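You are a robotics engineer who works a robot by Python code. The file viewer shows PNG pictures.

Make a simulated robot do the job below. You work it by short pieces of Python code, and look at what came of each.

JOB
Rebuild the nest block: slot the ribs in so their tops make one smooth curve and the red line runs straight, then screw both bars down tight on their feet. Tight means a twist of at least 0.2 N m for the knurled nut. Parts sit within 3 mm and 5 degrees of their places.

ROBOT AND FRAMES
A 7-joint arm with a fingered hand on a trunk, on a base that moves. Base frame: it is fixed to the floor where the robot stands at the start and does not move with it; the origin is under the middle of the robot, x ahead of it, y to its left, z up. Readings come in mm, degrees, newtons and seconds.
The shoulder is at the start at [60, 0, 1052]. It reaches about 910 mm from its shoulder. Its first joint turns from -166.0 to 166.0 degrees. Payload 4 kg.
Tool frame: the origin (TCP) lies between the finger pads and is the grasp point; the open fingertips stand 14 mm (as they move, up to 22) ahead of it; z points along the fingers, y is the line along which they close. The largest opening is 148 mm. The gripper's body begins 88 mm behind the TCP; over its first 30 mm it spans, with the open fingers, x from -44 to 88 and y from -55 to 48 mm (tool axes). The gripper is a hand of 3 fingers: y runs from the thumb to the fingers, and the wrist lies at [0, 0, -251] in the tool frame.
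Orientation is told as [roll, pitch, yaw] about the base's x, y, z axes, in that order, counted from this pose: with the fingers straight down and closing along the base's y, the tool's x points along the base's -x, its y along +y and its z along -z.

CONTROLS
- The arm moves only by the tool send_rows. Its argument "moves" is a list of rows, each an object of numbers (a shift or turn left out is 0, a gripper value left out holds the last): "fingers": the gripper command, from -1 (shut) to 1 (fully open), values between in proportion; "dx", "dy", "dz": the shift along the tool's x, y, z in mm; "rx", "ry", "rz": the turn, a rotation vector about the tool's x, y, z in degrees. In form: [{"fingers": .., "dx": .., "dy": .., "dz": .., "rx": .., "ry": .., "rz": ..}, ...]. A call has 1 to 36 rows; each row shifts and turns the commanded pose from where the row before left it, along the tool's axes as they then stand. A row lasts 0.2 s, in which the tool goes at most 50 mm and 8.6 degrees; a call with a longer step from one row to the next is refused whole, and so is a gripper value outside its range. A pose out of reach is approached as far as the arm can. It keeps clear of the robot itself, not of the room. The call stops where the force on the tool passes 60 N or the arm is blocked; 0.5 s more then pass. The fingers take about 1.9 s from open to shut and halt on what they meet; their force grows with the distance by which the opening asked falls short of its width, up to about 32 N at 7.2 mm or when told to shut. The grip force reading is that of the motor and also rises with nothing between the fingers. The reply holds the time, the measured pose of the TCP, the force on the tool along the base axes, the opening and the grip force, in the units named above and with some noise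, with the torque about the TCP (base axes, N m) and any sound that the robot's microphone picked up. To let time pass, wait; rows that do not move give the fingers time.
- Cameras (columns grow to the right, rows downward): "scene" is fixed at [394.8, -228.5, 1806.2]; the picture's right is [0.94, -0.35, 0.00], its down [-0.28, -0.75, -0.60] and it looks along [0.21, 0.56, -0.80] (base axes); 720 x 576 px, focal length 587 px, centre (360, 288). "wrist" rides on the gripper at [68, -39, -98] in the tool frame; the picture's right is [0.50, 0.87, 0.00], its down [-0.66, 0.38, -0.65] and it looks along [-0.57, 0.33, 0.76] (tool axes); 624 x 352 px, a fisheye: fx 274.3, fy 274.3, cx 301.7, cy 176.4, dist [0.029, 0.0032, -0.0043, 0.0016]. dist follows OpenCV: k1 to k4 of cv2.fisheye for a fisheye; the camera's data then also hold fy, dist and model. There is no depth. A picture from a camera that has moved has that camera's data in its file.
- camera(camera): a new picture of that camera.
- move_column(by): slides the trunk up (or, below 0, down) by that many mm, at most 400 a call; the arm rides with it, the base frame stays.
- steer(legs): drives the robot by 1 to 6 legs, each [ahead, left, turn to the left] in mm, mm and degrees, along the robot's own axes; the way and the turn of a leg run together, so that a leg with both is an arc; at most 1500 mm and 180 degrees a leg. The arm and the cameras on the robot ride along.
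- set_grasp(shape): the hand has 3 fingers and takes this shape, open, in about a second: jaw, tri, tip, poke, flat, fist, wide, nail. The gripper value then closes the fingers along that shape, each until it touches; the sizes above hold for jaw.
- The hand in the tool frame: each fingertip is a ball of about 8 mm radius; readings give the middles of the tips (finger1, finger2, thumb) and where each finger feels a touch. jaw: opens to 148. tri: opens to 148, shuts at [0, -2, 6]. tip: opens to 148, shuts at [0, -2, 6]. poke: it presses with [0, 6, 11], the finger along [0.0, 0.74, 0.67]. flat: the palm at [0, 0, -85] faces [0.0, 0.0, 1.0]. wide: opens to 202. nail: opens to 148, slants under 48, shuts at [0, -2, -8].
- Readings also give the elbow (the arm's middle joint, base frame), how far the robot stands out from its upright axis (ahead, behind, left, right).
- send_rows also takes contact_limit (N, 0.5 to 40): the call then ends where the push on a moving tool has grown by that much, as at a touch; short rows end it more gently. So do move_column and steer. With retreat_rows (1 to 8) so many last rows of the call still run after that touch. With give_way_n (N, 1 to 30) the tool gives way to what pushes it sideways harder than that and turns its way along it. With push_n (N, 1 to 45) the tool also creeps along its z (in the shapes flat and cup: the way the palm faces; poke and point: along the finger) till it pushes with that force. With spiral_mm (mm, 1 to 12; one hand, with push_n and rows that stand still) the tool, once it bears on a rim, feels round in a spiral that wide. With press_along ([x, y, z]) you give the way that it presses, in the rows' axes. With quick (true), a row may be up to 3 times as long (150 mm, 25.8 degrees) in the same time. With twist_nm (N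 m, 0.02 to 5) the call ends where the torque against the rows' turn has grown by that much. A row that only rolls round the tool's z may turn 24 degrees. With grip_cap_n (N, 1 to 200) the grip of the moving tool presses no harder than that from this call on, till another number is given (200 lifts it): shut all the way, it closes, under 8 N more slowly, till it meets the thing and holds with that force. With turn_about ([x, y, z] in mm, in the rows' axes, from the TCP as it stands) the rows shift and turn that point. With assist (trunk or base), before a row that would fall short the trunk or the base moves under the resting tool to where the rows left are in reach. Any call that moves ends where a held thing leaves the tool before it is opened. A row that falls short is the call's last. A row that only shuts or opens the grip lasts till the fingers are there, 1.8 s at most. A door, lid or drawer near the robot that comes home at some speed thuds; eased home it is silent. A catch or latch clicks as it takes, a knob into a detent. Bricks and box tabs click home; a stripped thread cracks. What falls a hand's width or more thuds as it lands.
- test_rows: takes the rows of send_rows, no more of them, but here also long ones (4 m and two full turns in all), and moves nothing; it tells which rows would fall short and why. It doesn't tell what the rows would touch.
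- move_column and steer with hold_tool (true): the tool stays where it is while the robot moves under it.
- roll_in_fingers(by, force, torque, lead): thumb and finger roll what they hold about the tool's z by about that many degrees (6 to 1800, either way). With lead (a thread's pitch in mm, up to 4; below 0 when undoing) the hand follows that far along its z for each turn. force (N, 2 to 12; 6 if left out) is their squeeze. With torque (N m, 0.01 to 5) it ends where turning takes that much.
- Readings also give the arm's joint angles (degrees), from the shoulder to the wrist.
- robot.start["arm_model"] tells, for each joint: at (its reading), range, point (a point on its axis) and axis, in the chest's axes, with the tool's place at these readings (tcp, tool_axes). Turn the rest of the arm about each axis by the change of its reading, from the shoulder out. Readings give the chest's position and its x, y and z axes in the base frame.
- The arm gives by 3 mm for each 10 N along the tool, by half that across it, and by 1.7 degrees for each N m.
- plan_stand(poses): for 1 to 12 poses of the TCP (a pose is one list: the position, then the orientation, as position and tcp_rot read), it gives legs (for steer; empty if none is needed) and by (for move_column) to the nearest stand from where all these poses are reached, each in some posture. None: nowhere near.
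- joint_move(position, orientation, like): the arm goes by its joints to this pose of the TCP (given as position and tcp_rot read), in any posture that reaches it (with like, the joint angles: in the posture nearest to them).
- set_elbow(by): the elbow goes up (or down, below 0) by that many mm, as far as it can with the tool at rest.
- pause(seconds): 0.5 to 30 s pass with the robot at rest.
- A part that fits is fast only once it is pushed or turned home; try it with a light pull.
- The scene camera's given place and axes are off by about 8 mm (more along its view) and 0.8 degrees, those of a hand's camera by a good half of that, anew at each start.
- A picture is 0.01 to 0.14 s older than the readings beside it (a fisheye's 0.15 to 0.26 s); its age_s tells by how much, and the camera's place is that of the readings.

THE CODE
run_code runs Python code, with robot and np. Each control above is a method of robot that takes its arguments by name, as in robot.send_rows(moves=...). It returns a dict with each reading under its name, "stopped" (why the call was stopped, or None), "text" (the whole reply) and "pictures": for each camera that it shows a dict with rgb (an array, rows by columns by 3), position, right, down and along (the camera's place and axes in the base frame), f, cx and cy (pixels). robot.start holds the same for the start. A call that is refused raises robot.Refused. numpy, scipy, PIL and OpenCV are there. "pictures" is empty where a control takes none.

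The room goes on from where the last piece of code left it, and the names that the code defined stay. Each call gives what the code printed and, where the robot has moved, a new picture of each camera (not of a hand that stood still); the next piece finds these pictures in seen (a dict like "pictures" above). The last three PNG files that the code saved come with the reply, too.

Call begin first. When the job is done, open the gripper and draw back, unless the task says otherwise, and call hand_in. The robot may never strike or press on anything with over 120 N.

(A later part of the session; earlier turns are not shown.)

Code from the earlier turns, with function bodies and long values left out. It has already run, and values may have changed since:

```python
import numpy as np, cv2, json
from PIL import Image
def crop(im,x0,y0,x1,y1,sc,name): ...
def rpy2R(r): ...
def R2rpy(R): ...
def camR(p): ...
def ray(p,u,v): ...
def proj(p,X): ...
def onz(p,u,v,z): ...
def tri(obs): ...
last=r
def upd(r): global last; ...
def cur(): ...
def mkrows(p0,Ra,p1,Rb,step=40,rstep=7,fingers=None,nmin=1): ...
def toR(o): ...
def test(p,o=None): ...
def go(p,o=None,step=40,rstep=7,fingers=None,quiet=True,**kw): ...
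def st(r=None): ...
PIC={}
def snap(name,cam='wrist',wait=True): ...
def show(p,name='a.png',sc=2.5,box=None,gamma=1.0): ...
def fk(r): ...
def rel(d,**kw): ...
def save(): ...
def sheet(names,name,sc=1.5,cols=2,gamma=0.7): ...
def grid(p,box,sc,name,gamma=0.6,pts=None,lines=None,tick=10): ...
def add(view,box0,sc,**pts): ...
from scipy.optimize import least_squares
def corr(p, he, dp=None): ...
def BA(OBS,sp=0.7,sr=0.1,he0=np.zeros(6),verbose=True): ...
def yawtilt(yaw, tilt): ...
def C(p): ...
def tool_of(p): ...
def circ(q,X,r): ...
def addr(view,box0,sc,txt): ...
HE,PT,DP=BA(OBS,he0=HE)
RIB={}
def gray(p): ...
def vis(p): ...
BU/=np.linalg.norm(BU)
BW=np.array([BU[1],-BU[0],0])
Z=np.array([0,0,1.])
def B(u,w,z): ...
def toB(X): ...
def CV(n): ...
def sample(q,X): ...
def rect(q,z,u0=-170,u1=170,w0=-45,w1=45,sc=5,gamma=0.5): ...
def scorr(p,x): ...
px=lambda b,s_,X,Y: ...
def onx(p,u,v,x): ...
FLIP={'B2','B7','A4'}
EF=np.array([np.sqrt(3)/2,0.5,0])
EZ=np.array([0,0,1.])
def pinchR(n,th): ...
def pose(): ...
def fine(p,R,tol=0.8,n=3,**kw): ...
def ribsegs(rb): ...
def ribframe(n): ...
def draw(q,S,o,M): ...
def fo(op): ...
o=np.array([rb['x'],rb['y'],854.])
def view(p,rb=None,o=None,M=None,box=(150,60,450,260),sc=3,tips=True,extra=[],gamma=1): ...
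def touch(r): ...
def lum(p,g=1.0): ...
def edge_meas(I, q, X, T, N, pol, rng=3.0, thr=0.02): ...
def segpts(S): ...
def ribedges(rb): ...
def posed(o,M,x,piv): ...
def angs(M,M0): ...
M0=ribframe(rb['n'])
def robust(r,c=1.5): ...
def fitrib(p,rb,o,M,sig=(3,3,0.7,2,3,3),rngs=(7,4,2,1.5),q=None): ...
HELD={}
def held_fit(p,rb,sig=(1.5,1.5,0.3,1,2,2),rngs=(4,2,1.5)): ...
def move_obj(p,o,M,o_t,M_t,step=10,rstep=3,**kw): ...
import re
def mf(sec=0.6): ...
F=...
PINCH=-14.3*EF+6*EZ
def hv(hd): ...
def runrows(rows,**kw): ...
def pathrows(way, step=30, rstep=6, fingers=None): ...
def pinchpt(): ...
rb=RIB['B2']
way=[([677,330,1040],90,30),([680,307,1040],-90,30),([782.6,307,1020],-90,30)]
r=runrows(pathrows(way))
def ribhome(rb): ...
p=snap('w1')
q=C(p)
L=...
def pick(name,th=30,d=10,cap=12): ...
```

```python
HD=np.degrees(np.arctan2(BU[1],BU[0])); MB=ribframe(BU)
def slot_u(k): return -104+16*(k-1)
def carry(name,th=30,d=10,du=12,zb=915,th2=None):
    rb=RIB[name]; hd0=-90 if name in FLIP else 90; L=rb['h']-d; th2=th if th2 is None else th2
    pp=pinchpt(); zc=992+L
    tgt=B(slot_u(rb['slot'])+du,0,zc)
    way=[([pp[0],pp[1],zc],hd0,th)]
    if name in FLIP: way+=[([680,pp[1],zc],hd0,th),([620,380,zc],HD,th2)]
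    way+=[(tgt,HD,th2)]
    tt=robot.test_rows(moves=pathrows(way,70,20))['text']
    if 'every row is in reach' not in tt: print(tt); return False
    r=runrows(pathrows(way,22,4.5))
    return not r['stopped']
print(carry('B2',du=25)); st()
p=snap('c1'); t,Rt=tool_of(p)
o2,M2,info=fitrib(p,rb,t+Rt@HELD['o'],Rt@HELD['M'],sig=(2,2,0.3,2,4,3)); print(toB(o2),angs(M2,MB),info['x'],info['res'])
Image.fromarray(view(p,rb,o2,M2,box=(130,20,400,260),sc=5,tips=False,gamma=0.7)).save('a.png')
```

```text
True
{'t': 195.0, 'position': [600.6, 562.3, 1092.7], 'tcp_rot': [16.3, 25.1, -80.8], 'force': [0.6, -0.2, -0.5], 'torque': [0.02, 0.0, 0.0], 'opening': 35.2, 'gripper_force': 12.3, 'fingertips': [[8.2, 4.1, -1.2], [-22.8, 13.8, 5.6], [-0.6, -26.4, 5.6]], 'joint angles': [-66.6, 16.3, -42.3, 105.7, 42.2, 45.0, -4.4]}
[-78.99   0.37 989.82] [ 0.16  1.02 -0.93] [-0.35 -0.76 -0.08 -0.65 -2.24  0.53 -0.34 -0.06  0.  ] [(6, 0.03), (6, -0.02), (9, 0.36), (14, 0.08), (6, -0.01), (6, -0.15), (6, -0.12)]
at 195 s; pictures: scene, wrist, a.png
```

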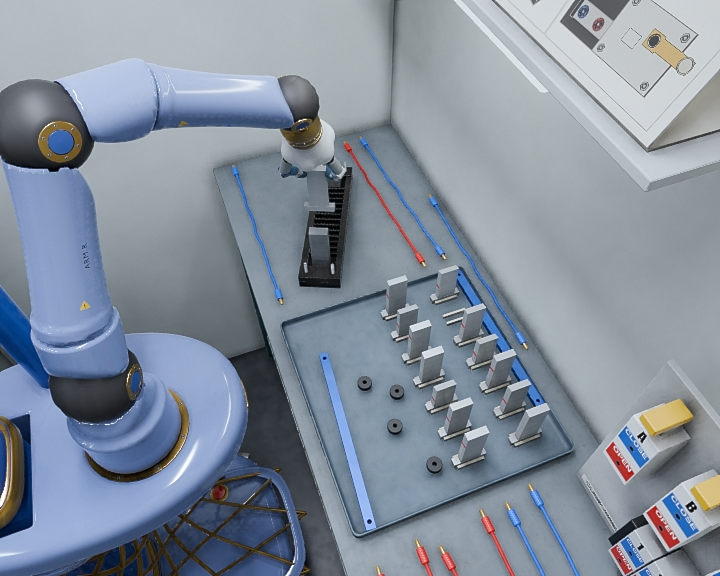

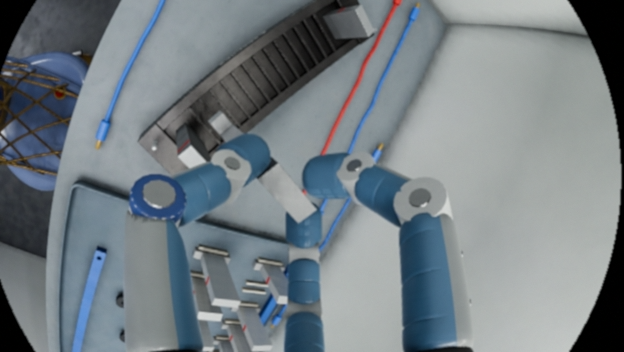

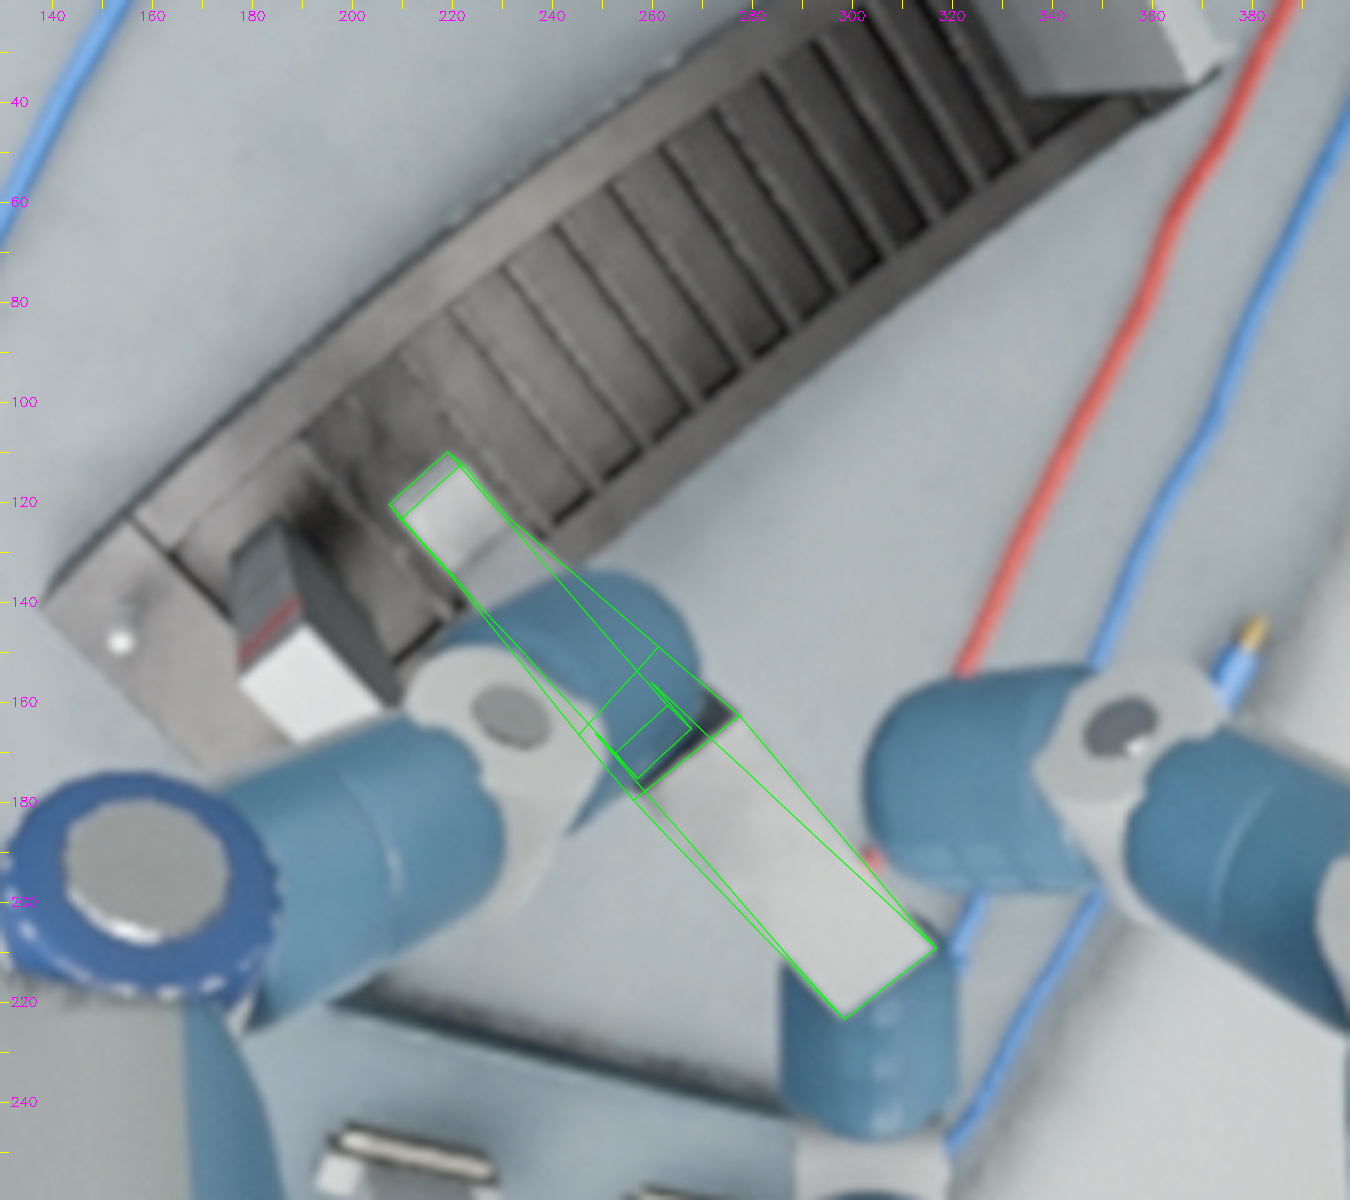

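```python
def lum(p,g=1.0):
    im=(p['rgb'].astype(float)/255)**g
    return 0.9*im[...,0]+0.1*im[...,1]
o2,M2,info=fitrib(p,rb,o2,M2,sig=(2,2,0.3,2,4,3),rngs=(2,1.5)); print(toB(o2),angs(M2,MB),info['x'],info['res'])
HELD.update(o=Rt.T@(o2-t),M=Rt.T@M2); 
r=move_obj(p,o2,M2,B(-90,0,915),MB,step=12,contact_limit=3); print(r['stopped'])
p=snap('c2'); o2,M2,info=held_fit(p,rb); print(toB(o2),angs(M2,MB),info['res'])
r=move_obj(p,o2,M2,B(-100,0,884),MB,step=6,contact_limit=3); print(r['stopped'])
p=snap('c3'); o2,M2,info=held_fit(p,rb); print(toB(o2),angs(M2,MB),info['res'])
Image.fromarray(view(p,box=(100,0,400,240),sc=5,tips=False,gamma=0.6)).save('a.png')
Image.fromarray(np.vstack([rect(C(p),877,-170,30,-45,45,sc=8),rect(C(PIC['c2']),877,-170,30,-45,45,sc=8)])).save('b.png')
```

```text
[-78.99   0.37 989.75] [ 0.14  1.02 -0.92] [ 0.01  0.04 -0.07 -0.02  0.01  0.01 -0.34 -0.05  0.  ] [(6, 0.02), (6, -0.03), (9, 0.33), (14, 0.08), (6, -0.01), (6, -0.15), (6, -0.13)]
None
[-91.04  -2.79 916.37] [0.03 0.12 0.1 ] [(6, -0.0), (6, -0.04), (7, 0.23), (14, 0.11), (6, 0.03), (6, -0.14), (6, -0.11)]
None
[-101.27    1.35  883.25] [0.04 0.44 0.66] [(6, 0.01), (6, 0.02), (9, 0.14), (9, 0.14), (6, -0.0), (6, -0.11), (6, -0.12)]
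at 202 s; pictures: scene, wrist, a.png, b.png
```

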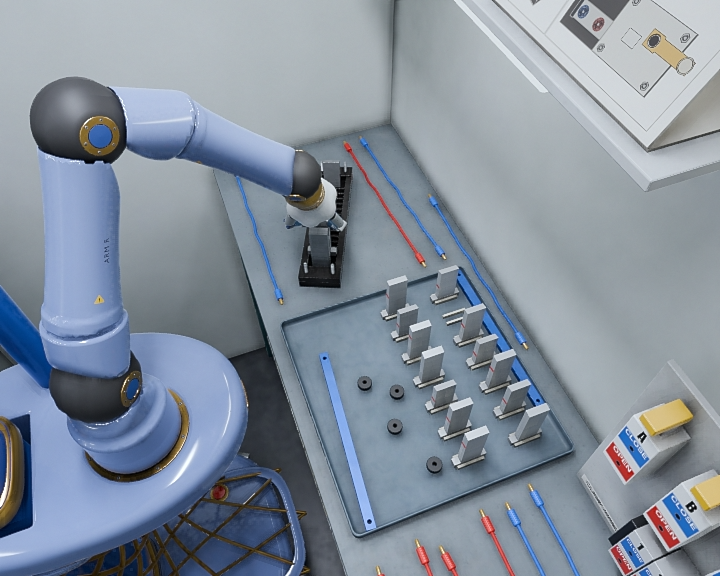

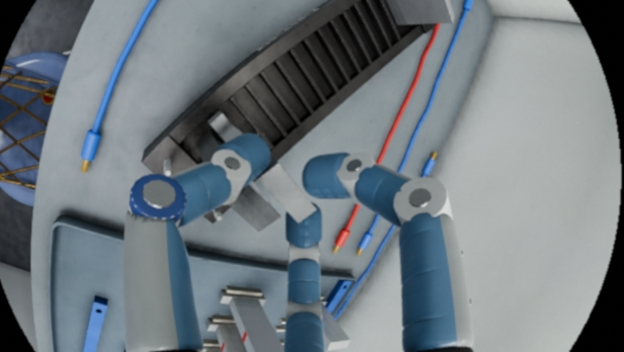

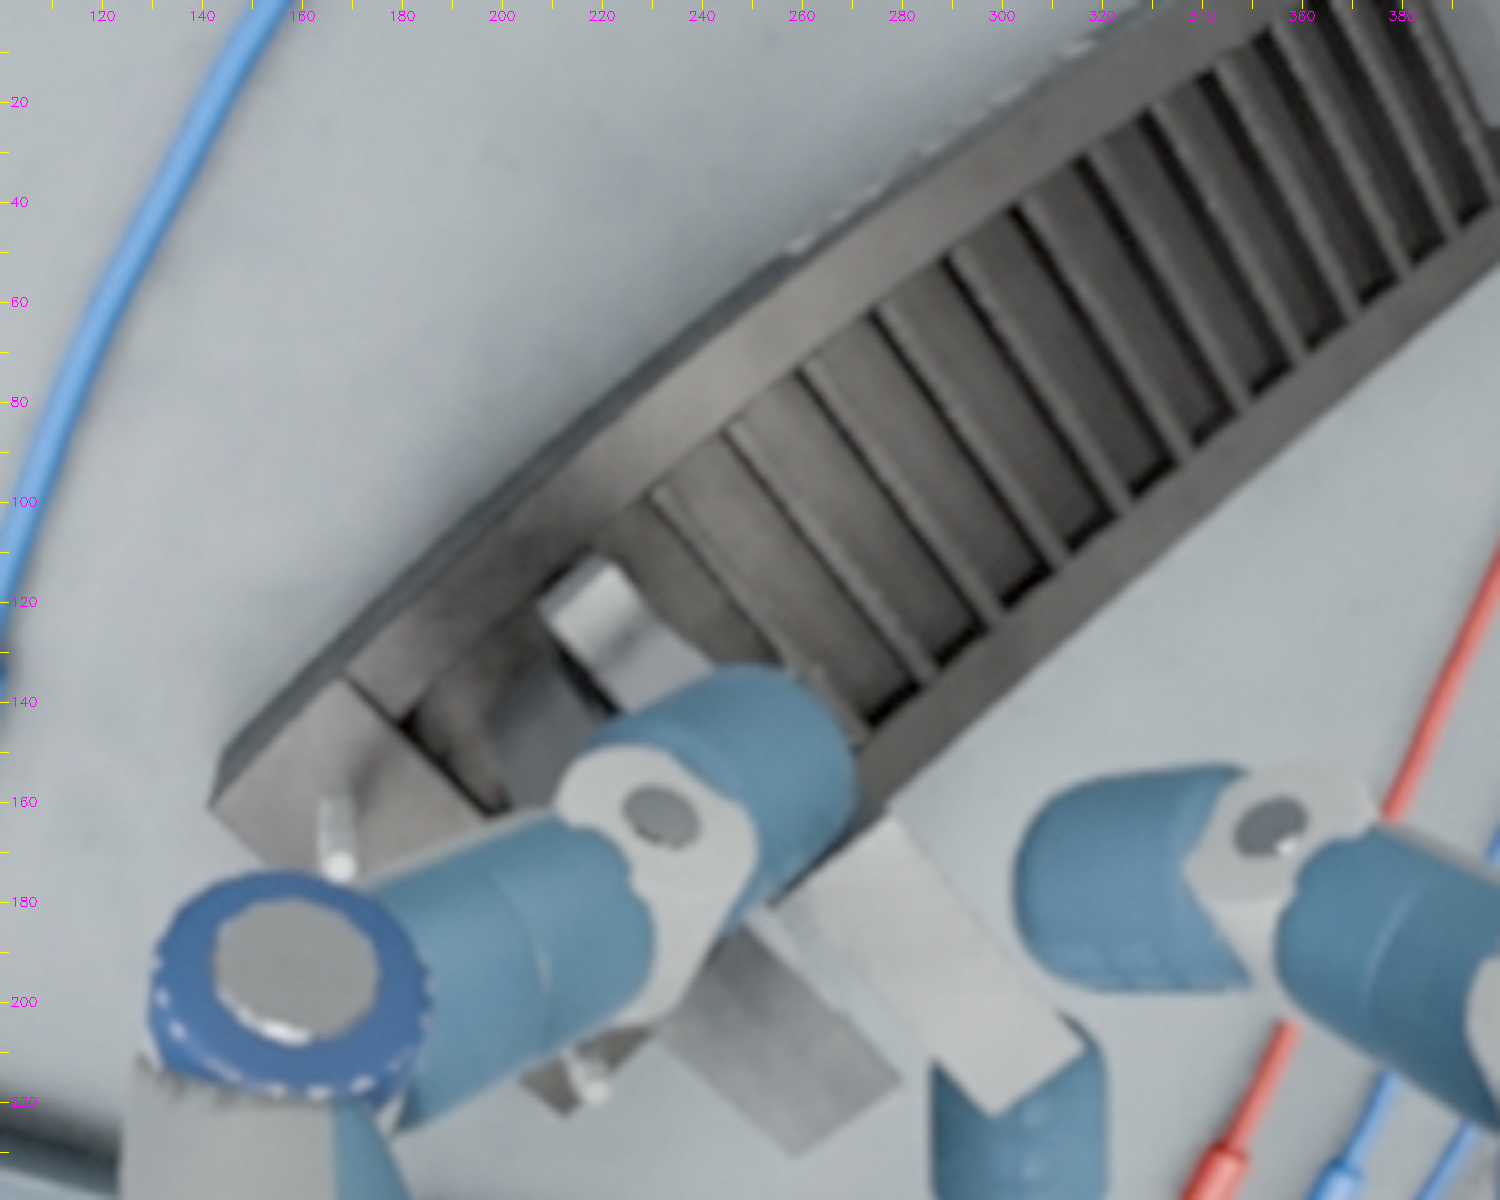

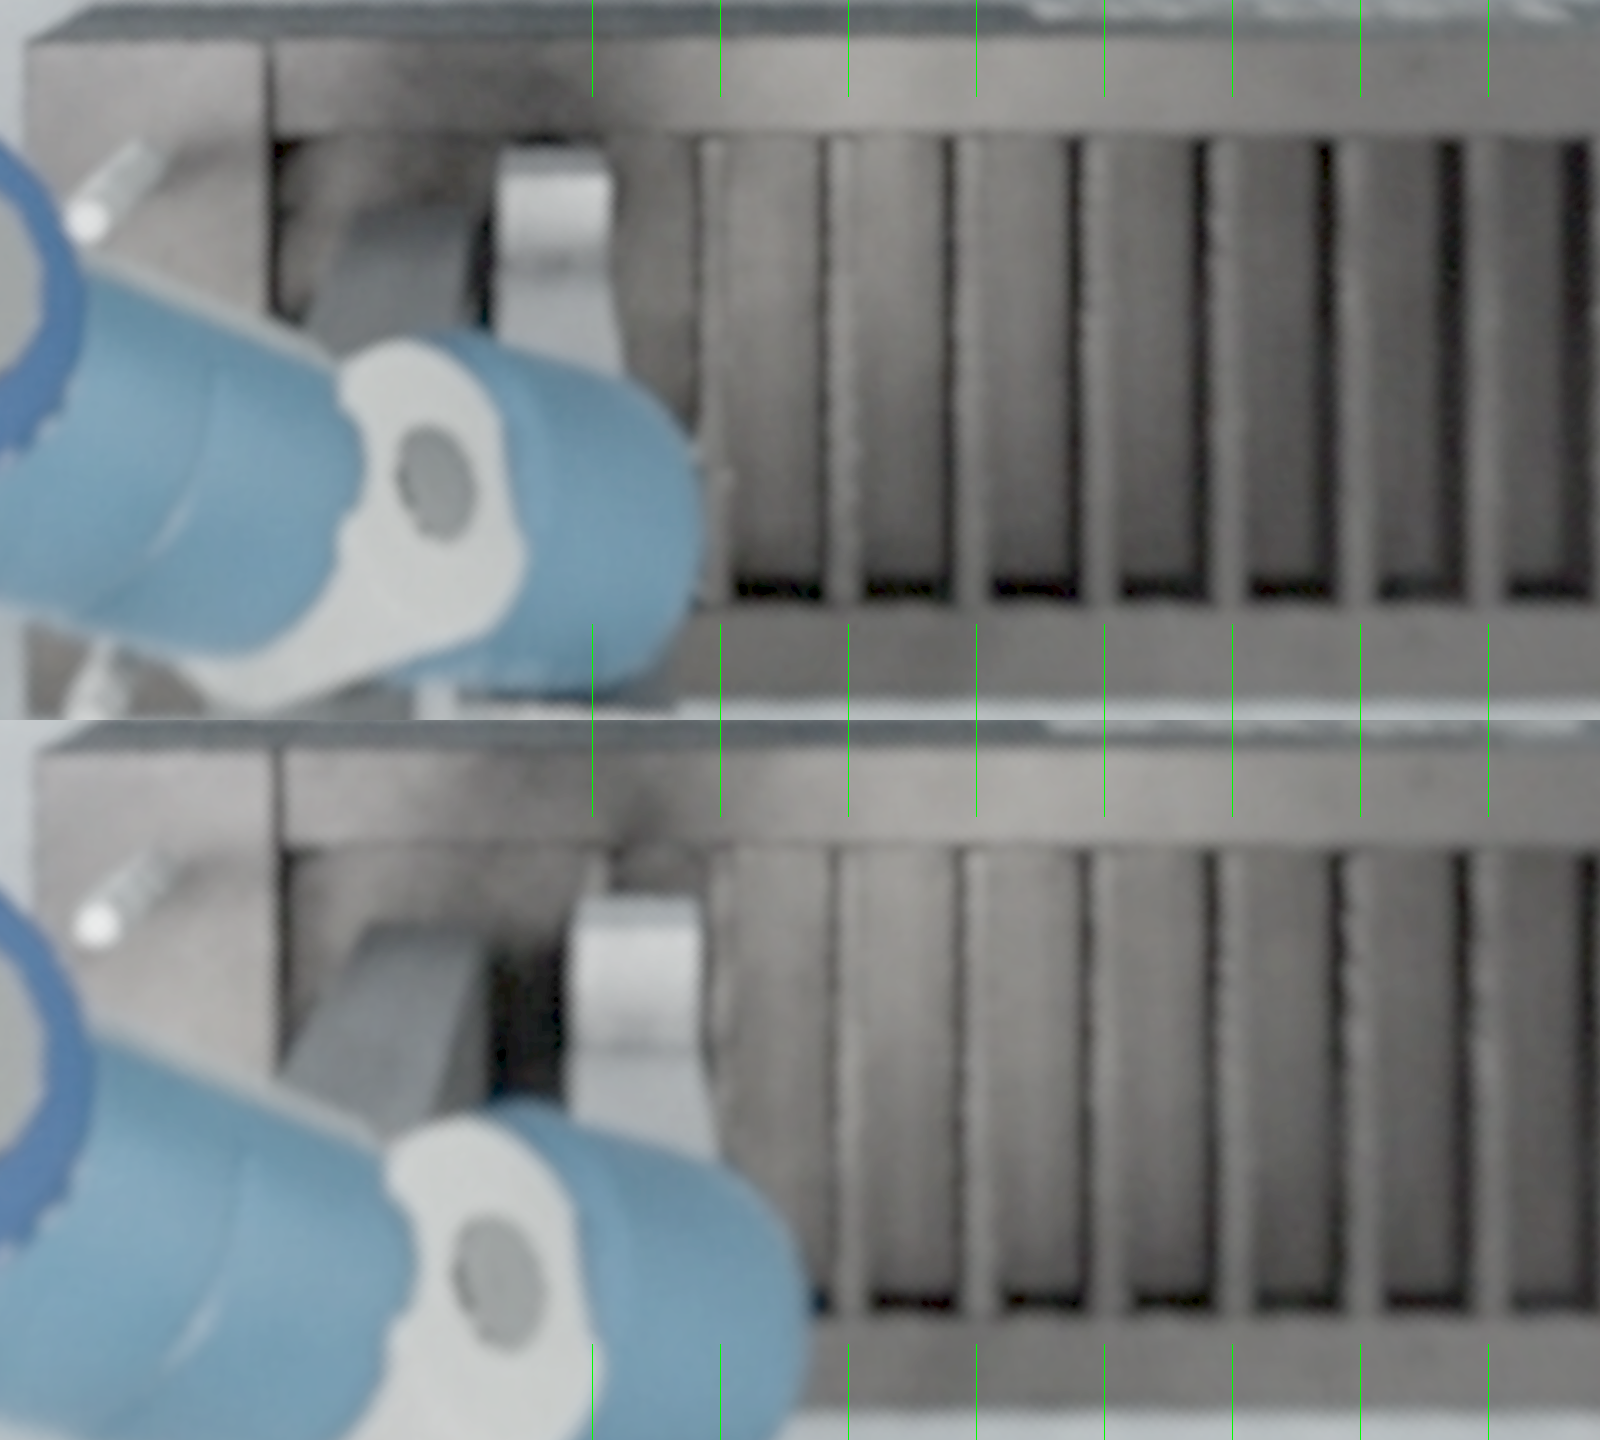

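```python
FM=np.zeros((352,624),np.uint8)
for poly in ([(264,138),(248,127),(228,133),(207,145),(203,158),(172,169),(150,167),(125,179),(118,352),(202,352),(194,232),(237,205),(253,186),(275,163),(275,150)],
             [(281,198),(327,194),(329,352),(279,352)],[(297,165),(311,148),(362,145),(383,159),(426,171),(449,190),(477,352),(395,352),(391,229),(350,205),(304,201)]):
    cv2.fillPoly(FM,[np.array(poly,np.int32)],1)
PLACED=[]
def hullmask(q,pts,m,dil=2):
    uv=proj(q,pts); h=cv2.convexHull(np.round(uv).astype(np.int32)); cv2.fillConvexPoly(m,h,1); cv2.polylines(m,[h],True,1,2*dil+1)
def boxpts(a0,a1,b0,b1,z0,z1):
    return np.array([[a,b,z] for a in(a0,a1) for b in np.linspace(b0,b1,3) for z in np.linspace(z0,z1,3)],float)
def occl(q,held=None,fm=None):
    m=(FM if fm is None else fm).copy(); O=B(0,0,0)
    bx=[boxpts(-126,-110,-18,18,872,970),boxpts(110,126,-18,18,872,939)]
    for u in(-150,150):
        for w in(-27,27): bx.append(boxpts(u-3,u+3,w-3,w+3,881,908))
    for n in PLACED:
        u=slot_u(RIB[n]['slot']); bx+=[boxpts(u-6,u+6,-18,18,877,869+RIB[n]['h']+1),boxpts(u-6,u+6,-29,29,877,881)]
    for b in bx: hullmask(q,O+b@MB.T,m)
    if held is not None:
        rb,o,M=held
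        for b in(boxpts(-6,6,-18,18,0,rb['h']+2),boxpts(-6,6,-29,29,0,12)): hullmask(q,o+b@M.T,m)
    return m
DIM=dict(wo=41.5,wi=29.4,t=3.5,ue=164.7)
def blockedges():
    wo,wi,t,ue=DIM['wo'],DIM['wi'],DIM['t'],DIM['ue']; S=[];K=[]
    def A(kind,*s): S.append(s);K.append(kind)
    A('farout',(-132,wo,877),(132,wo,877),(0,1,0),-1,40); A('nearout',(-132,-wo,877),(132,-wo,877),(0,-1,0),1,40)
    for sg in(-1,1):
        A('endfar',(sg*140,wo,881),(sg*162,wo,881),(0,1,0),-1,4); A('endnear',(sg*140,-wo,881),(sg*162,-wo,881),(0,-1,0),1,4)
        A('end%d'%sg,(sg*ue,-38,881),(sg*ue,38,881),(sg,0,0),-1,12)
    for k in range(1,15):
        u=slot_u(k)
        A('farin',(u-3,wi,877),(u+3,wi,877),(0,-1,0),1,3); A('nearin',(u-3,-wi,877),(u+3,-wi,877),(0,1,0),1,3)
        if k<14: A('stripP',(u+8-t/2,wi-2.2,877),(u+8-t/2,wi-1,877),(-1,0,0),1,2)
        if k>1: A('stripM',(u-8+t/2,wi-2.2,877),(u-8+t/2,wi-1,877),(1,0,0),1,2)
        if k<14: A('div',(u+8-t/2,-27,877),(u+8-t/2,22,877),(-1,0,0),1,6)
    A('p2top',(110.2,-16,939.7),(110.2,16,939.7),(-1,0,0),1,8)
    X,T,N,P,G=segpts(S); return X,T,N,P,np.array(K)[G]
WK=dict(farout=.25,nearout=.35,endfar=.4,endnear=.5,farin=.3,nearin=.4,stripP=.25,stripM=.25,div=.5,p2top=.5); WK['end-1']=.4; WK['end1']=.4
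def fitblock(p,held=None,fm=None,rngs=(2.5,1.5),g=1.4):
    I=lum(p,g); X,T,N,P,K=blockedges(); O=B(0,0,0); Xw=O+X@MB.T; x=np.zeros(6); sig=np.array([.7,.7,.5,.08,.08,.15])
    q=C(p); m_=occl(q,held,fm); uv=np.round(proj(q,Xw)).astype(int); cu=toB(q['position'])[0]
    vis=(uv[:,0]>60)&(uv[:,0]<560)&(uv[:,1]>3)&(uv[:,1]<348); vis[vis]=m_[uv[vis,1],uv[vis,0]]==0
    vis&=~((K=='div')&(X[:,0]<cu+18)); vis&=np.abs(X[:,0]-cu)<135
    Xw,X,T,N,P,K=Xw[vis],X[vis],T[vis],N[vis],P[vis],K[vis]; sg=np.array([WK[k] for k in K])*np.sqrt(1+((X[:,0]-cu)/70)**2)
    for rng in rngs:
        q=corr(p,HE,x); m,n,ok,stg=edge_meas(I,q,Xw,T@MB.T,N@MB.T,P,rng=rng,thr=0.012)
        f=lambda x:np.r_[robust(np.sum((proj(corr(p,HE,x),Xw)-m)*n,1)/sg)[ok],x/sig]
        sol=least_squares(f,x); x=sol.x
    q=corr(p,HE,x); res=np.sum((proj(q,Xw)-m)*n,1)
    return q,dict(x=x,d=MB.T@x[:3],res={k:(int(np.sum(ok&(K==k))),round(float(np.median(res[ok&(K==k)])),2)) for k in sorted(set(K[ok]))},pts=m[ok])
for nm in ['c1','c2','c3']:
    p=PIC[nm]; t,Rt=tool_of(p); o1,M1=t+Rt@HELD['o'],Rt@HELD['M']
    q,info=fitblock(p,(rb,o1,M1)); print(nm,info['d'],info['x'][3:],info['res'])
grid(p,(100,0,400,240),5,'a.png',gamma=0.6,pts=info['pts'])
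```

```text
c1 [-0.25  0.15 -1.1 ] [ 0.01  0.05 -0.01] {np.str_('div'): (42, 0.16), np.str_('end-1'): (7, -0.48), np.str_('endnear'): (4, 0.13), np.str_('farin'): (22, 0.07), np.str_('farout'): (16, -0.07), np.str_('nearin'): (31, 0.73), np.str_('nearout'): (28, 0.17), np.str_('stripM'): (16, 0.15), np.str_('stripP'): (14, 0.06)}
c2 [-0.41 -0.05 -0.19] [0.01 0.04 0.01] {np.str_('div'): (42, 0.05), np.str_('end-1'): (1, -0.77), np.str_('endnear'): (4, -0.2), np.str_('farin'): (20, 0.03), np.str_('farout'): (16, -0.11), np.str_('nearin'): (25, 0.74), np.str_('nearout'): (23, 0.15), np.str_('stripM'): (14, 0.14), np.str_('stripP'): (14, -0.01)}
c3 [ 0.57 -0.81 -0.44] [0.05 0.07 0.04] {np.str_('div'): (46, 0.07), np.str_('end-1'): (1, -0.72), np.str_('endnear'): (4, -0.01), np.str_('farin'): (21, 0.05), np.str_('farout'): (18, -0.07), np.str_('nearin'): (26, 0.82), np.str_('nearout'): (21, 0.27), np.str_('stripM'): (14, 0.23), np.str_('stripP'): (14, 0.14)}
at 202 s; pictures: a.png
```

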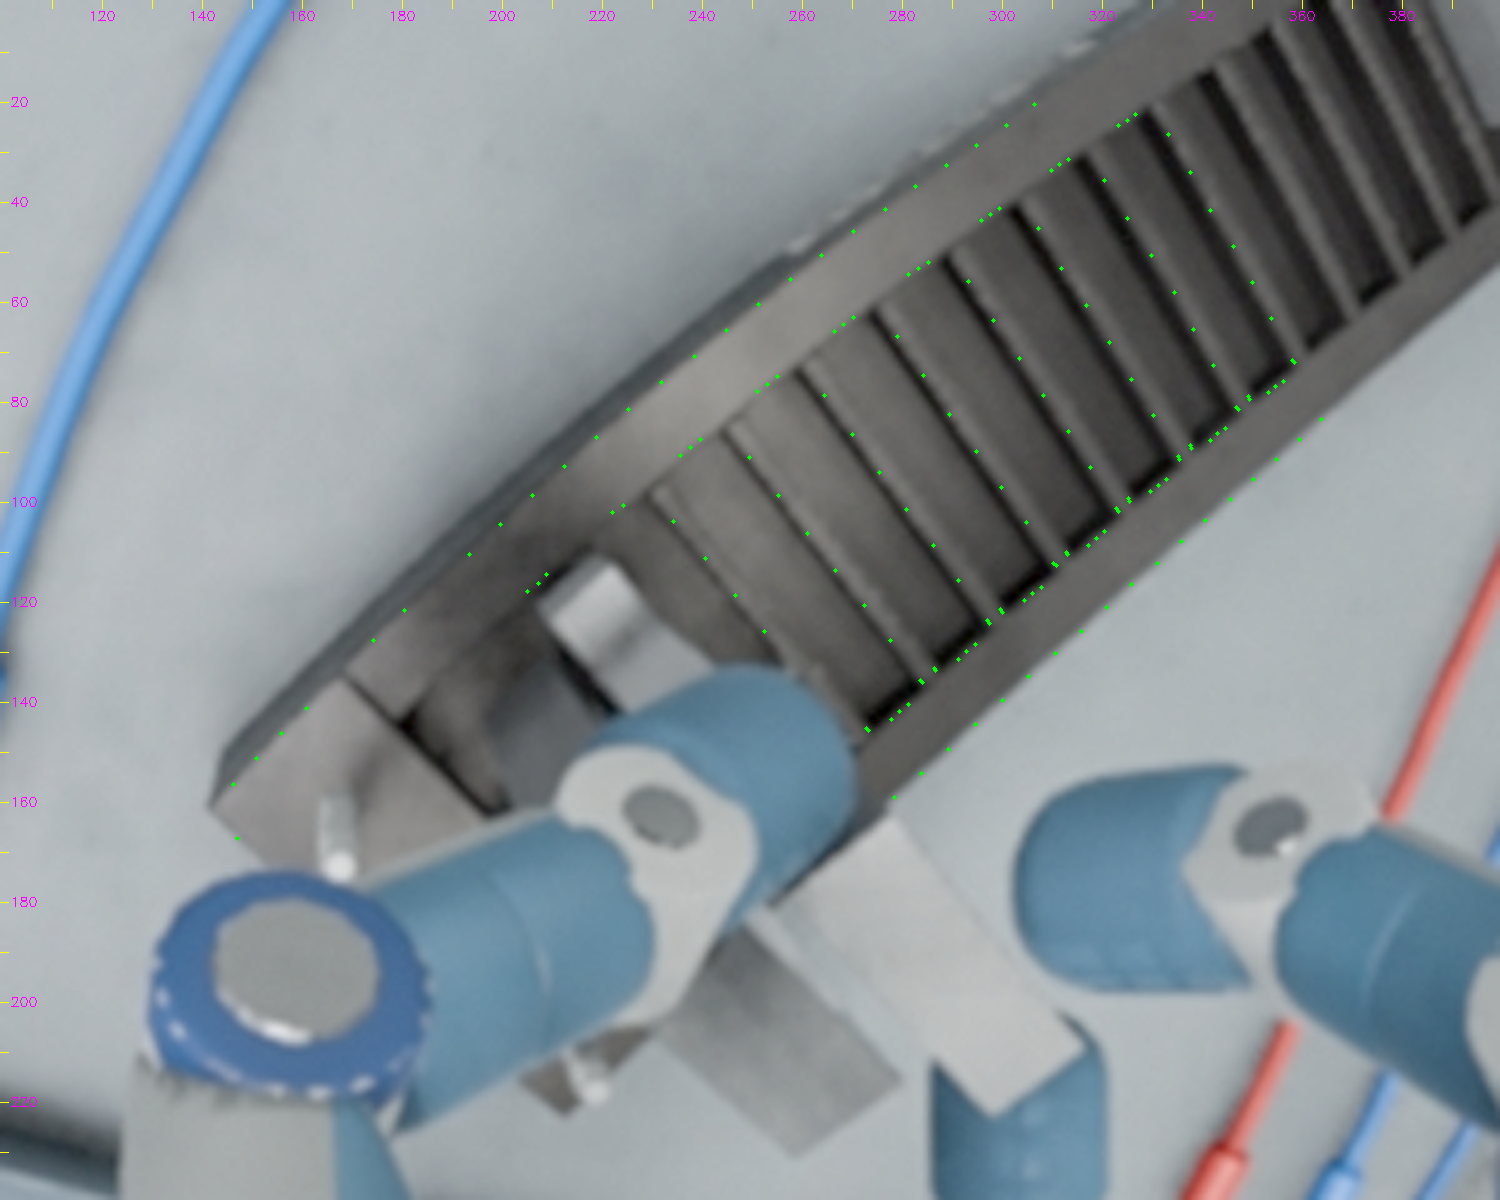

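```python
DIM['wn']=30.0
_be=blockedges
def blockedges():
    X,T,N,P,K=_be(); X[K=='nearin',1]=-DIM['wn']; return X,T,N,P,np.array([str(k) for k in K])
def tool_from_q(p,q):
    # tool pose that goes with the refined camera q
    t,Rt=tool_of(p); q0=C(p); dR=camR(q).T@camR(q0)
    return q['position']+dR@(t-q0['position']),dR@Rt
MS={}
def measure(rb,wait=True,verbose=True,sig=(1.5,1.5,0.3,1,2,2),rngs=(3,1.5)):
    p=snap('ms',wait=wait); t,Rt=tool_of(p)
    q,bi=fitblock(p,(rb,t+Rt@HELD['o'],Rt@HELD['M'])); t,Rt=tool_from_q(p,q)
    o2,M2,ri=fitrib(p,rb,t+Rt@HELD['o'],Rt@HELD['M'],sig=sig,rngs=rngs,q=q)
    oo=Rt.T@(o2-t); up=HELD['M'][:,2]
    HELD['o']=oo-up*((oo-HELD['o0'])@up); HELD['M']=Rt.T@M2
    e=toB(o2)-[slot_u(rb['slot']),0,0]; a=angs(M2,MB)
    MS.update(p=p,q=q,t=t,Rt=Rt,o=o2,M=M2,e=e,a=a,bi=bi,ri=ri)
    if verbose: print('  e',e,'ang',a,'cam',bi['d'],'n',[r[0] for r in ri['res']])
    return e,a
def aim(rb,z,du=0,dw=0,M=None,rot=True,step=3,**kw):
    t,Rt,o,Mm=MS['t'],MS['Rt'],MS['o'],MS['M']; dR=((MB if M is None else M)@Mm.T) if rot else np.eye(3)
    t2=B(slot_u(rb['slot'])+du,dw,z)+dR@(t-o)
    return upd(robot.send_rows(moves=mkrows(t,Rt,t2,dR@Rt,step=step,rstep=2),**kw))
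def showms(name='a.png',rb=None,sc=5):
    L=draw(MS['q'],ribsegs(rb),MS['o'],MS['M']) if rb else []
    return grid(MS['p'],(160,60,360,240),sc,name,gamma=0.6,lines=L)
measure(rb)
for z,du in [(882,0.8),(880.5,0.3),(879,0)]:
    r=aim(rb,z,du,contact_limit=2); print(r['stopped']); measure(rb)
print(mf()); showms('a.png',rb)
```

```text
e [  3.43   0.12 882.88] ang [-0.04  0.36  0.59] cam [ 0.46 -0.97 -0.36] n [6, 6, 10, 12, 6, 6, 6]
None
  e [  0.49  -0.3  881.84] ang [ 0.11 -0.2  -0.35] cam [ 0.47 -0.08  0.13] n [6, 6, 12, 14, 6, 6, 6]
None
  e [  0.6    0.57 880.5 ] ang [-0.31  0.24  0.3 ] cam [-0.85 -1.28  1.05] n [6, 6, 9, 13, 6, 6, 6]
None
  e [ -0.2    0.15 879.19] ang [ 0.23 -0.04 -0.32] cam [ 0.46 -0.27 -0.02] n [6, 6, 14, 12, 6, 6, 6]
[-0.02  0.28 -0.91]
at 207 s; pictures: scene, wrist, a.png
```

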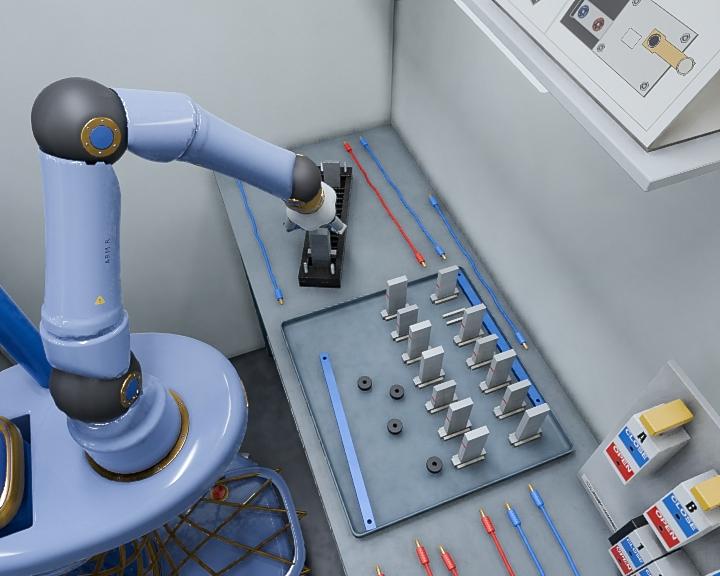

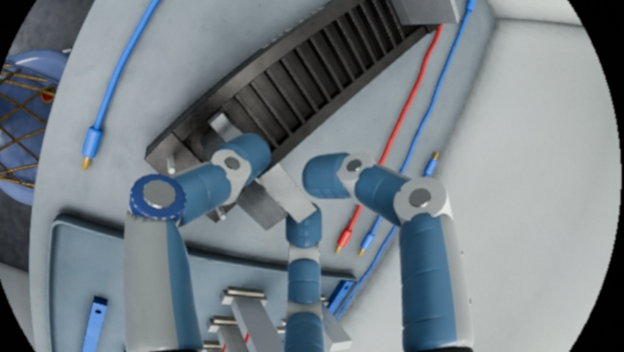

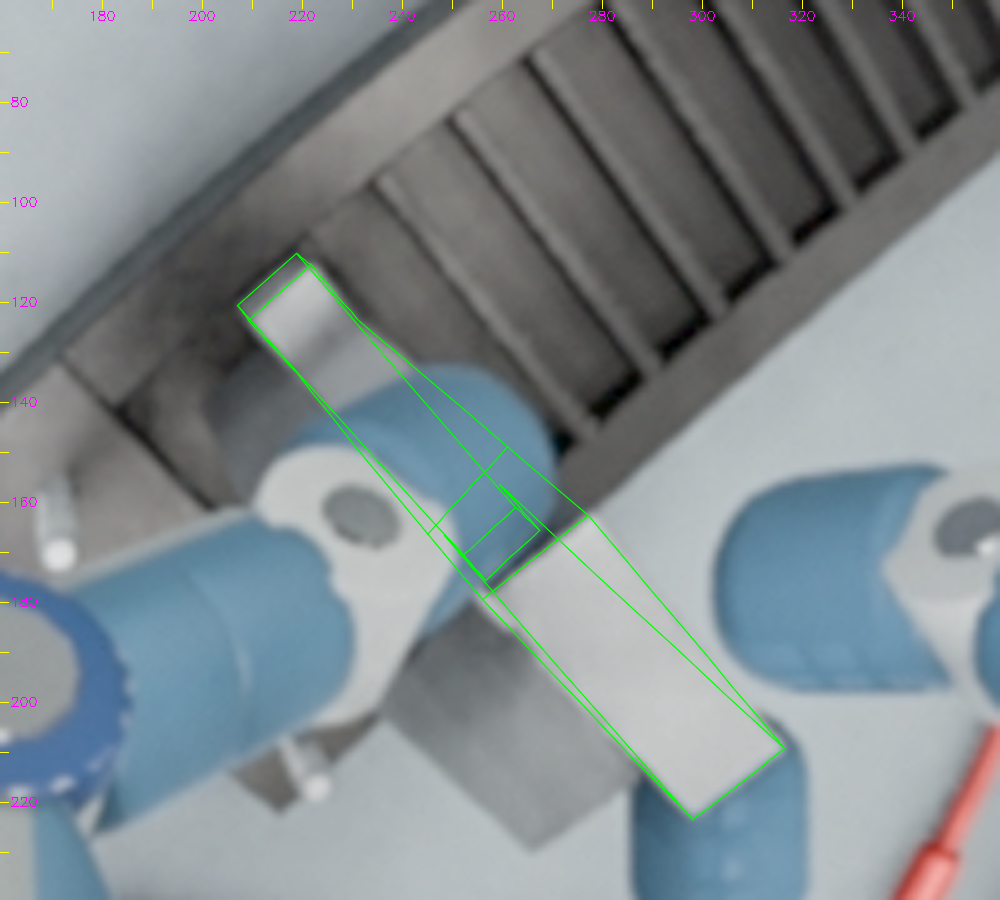

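```python
def down(dz,step=1.5,lim=2.5,lat=(0,0)):
    Rt=MS['Rt']; t=MS['t']
    return upd(robot.send_rows(moves=mkrows(t,Rt,t+BU*lat[0]+BW*lat[1]-Z*dz,Rt,step=step),contact_limit=lim))
r=down(4); print(r['stopped']); F=mf(); measure(rb,wait=False); print(F)
if not r['stopped']:
    r=down(8); print(r['stopped']); F=mf(); measure(rb,wait=False); print(F)
showms('a.png',rb)
```

```text
None
  e [ -0.42  -0.02 874.85] ang [0.08 0.12 0.08] cam [-0.56 -0.47 -0.56] n [6, 6, 14, 13, 6, 6, 6]
[ 0.29 -0.04 -1.09]
stopped in row 6: the force on the tool changed by as much as was asked; the commanded pose now lies on the row's line, as far along as the tool got
  e [ -0.49   0.13 869.2 ] ang [-0.2  -0.14 -0.19] cam [0.4  0.83 0.16] n [6, 6, 14, 7, 6, 6, 6]
[-0.34  0.82 -0.16]
at 211 s; pictures: scene, wrist, a.png
```

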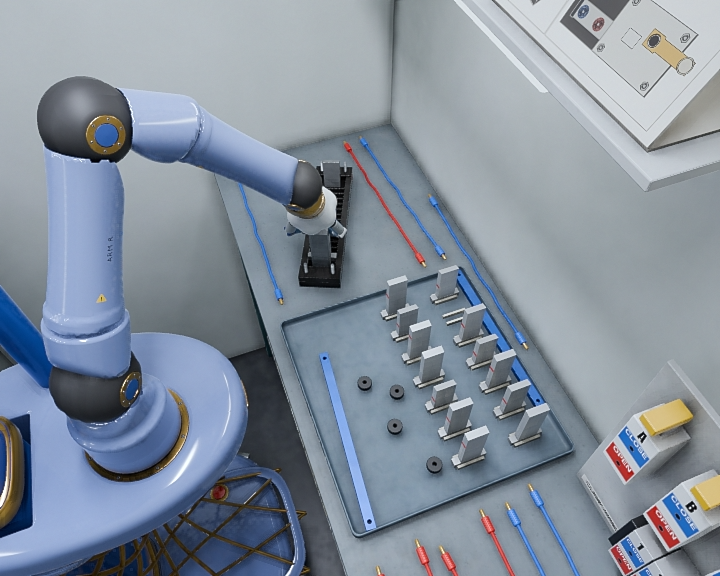

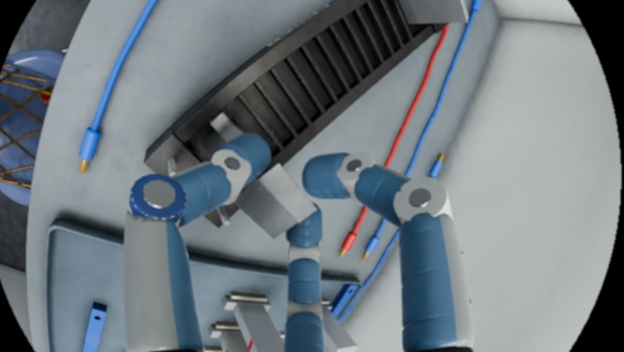

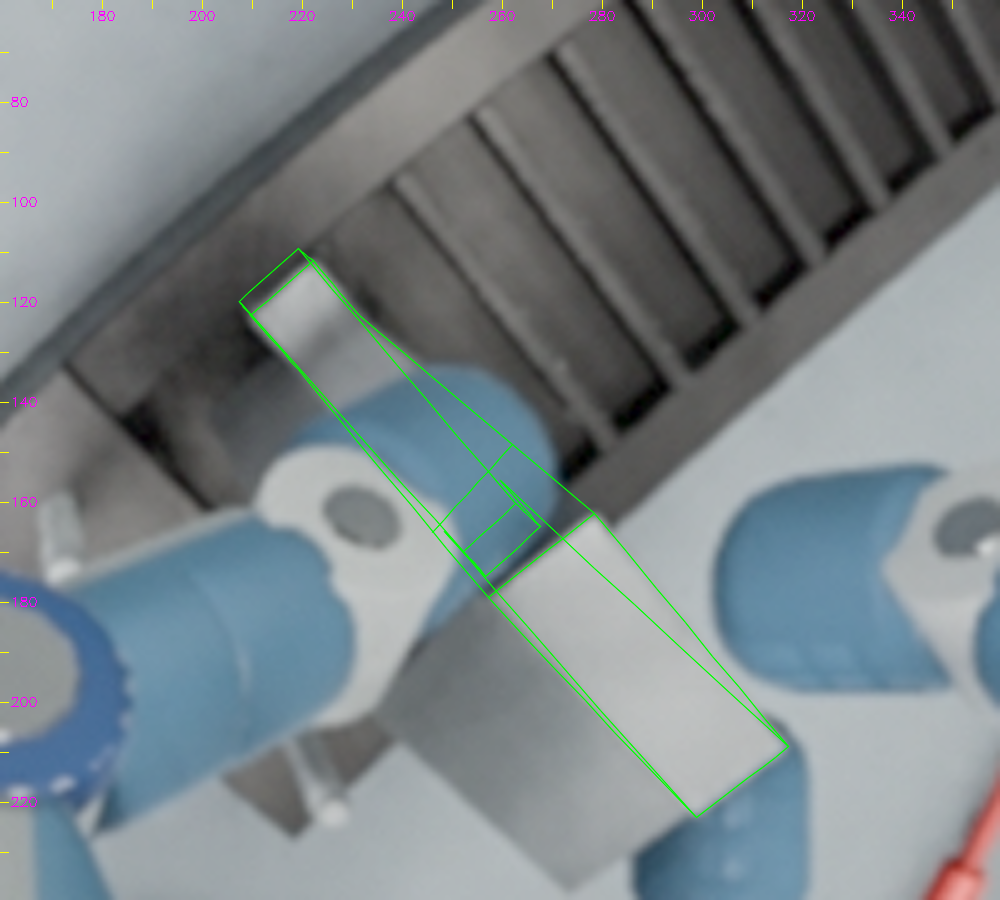

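```python
def release(name):
    r=upd(robot.send_rows(moves=[{'fingers':fo(44)}])); r=upd(robot.send_rows(moves=[{'fingers':fo(57)}]))
    if last['gripper_force']>1 or last['opening']<52: print('release?',last['opening'],last['gripper_force'],touch(last)); return False
    r=go(cur()[0]+[0,0,35],step=7,contact_limit=4)
    if r['stopped']: return False
    if name not in PLACED: PLACED.append(name)
    p=snap('pl'+name); q=C(p); L=[]
    for n in PLACED[-3:]: L+=draw(q,ribsegs(RIB[n])[:3]+ribsegs(RIB[n])[5:6],B(slot_u(RIB[n]['slot']),0,869),MB)
    grid(p,(160,60,360,240),4,'c.png',gamma=0.7,lines=L)
    return True
def topick(name,th=30,hd_from=HD,th_from=30):
    rb=RIB[name]; pp=pinchpt(); hd=-90 if name in FLIP else 90; zc=1030
    way=[([pp[0],pp[1],zc],hd_from,th_from)]
    if name in FLIP: way+=[([620,380,zc],hd_from,th_from),([677,max(rb['y'],150),zc],hd,th)]
    way+=[([rb['x'],rb['y'],zc],hd,th),([rb['x'],rb['y'],max(rb['top']+25,985)],hd,th)]
    tt=robot.test_rows(moves=pathrows(way,70,20))['text']
    if 'every row is in reach' not in tt: print(tt); return False
    r=runrows(pathrows(way,30,6,fingers=fo(57)))
    return not r['stopped']
ok=release('B2') and topick('A3') and pick('A3'); print(ok); st()
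```

```text
go [ 589.3  537.9 1009. ] err [ 1.  -0.8 -2.2] 0.0
at grip [-1.57  0.12  0.56]
32.6 11.5 [[7.1, 4.1, -1.7], [-22.6, 16.8, 6.1], [0.5, -25.8, 5.4]] ['touch: [-, [-19.1, 10.7, 5.4], [-1.9, -20.0, 6.2]]']
go [678.9 265.5 983.7] err [ 1.  -2.9 -0.2] 0.26
held [ 1.11 -0.2  22.17] [ 0.88  0.8  -1.87] F [ 0.47  0.04 -1.19] [ 2.5  -0.61  0.06  0.88  0.8  -1.87 -0.34  0.01  0.  ] [(6, 0.01), (6, -0.01), (12, -0.04), (14, -0.01), (6, 0.03), (6, 0.08), (6, 0.18)]
True
{'t': 229.4, 'position': [679.9, 262.7, 983.3], 'tcp_rot': [16.2, 25.7, -56.0], 'force': [-0.1, 0.8, -0.6], 'torque': [0.0, 0.04, -0.02], 'opening': 32.6, 'gripper_force': 11.6, 'fingertips': [[7.1, 3.5, 0.4], [-22.4, 14.9, 6.7], [0.5, -25.8, 5.4]], 'joint angles': [-14.1, 39.5, -36.8, 93.7, 53.4, 74.9, -73.9]}
at 229 s; pictures: scene, wrist, c.png, a.png
```

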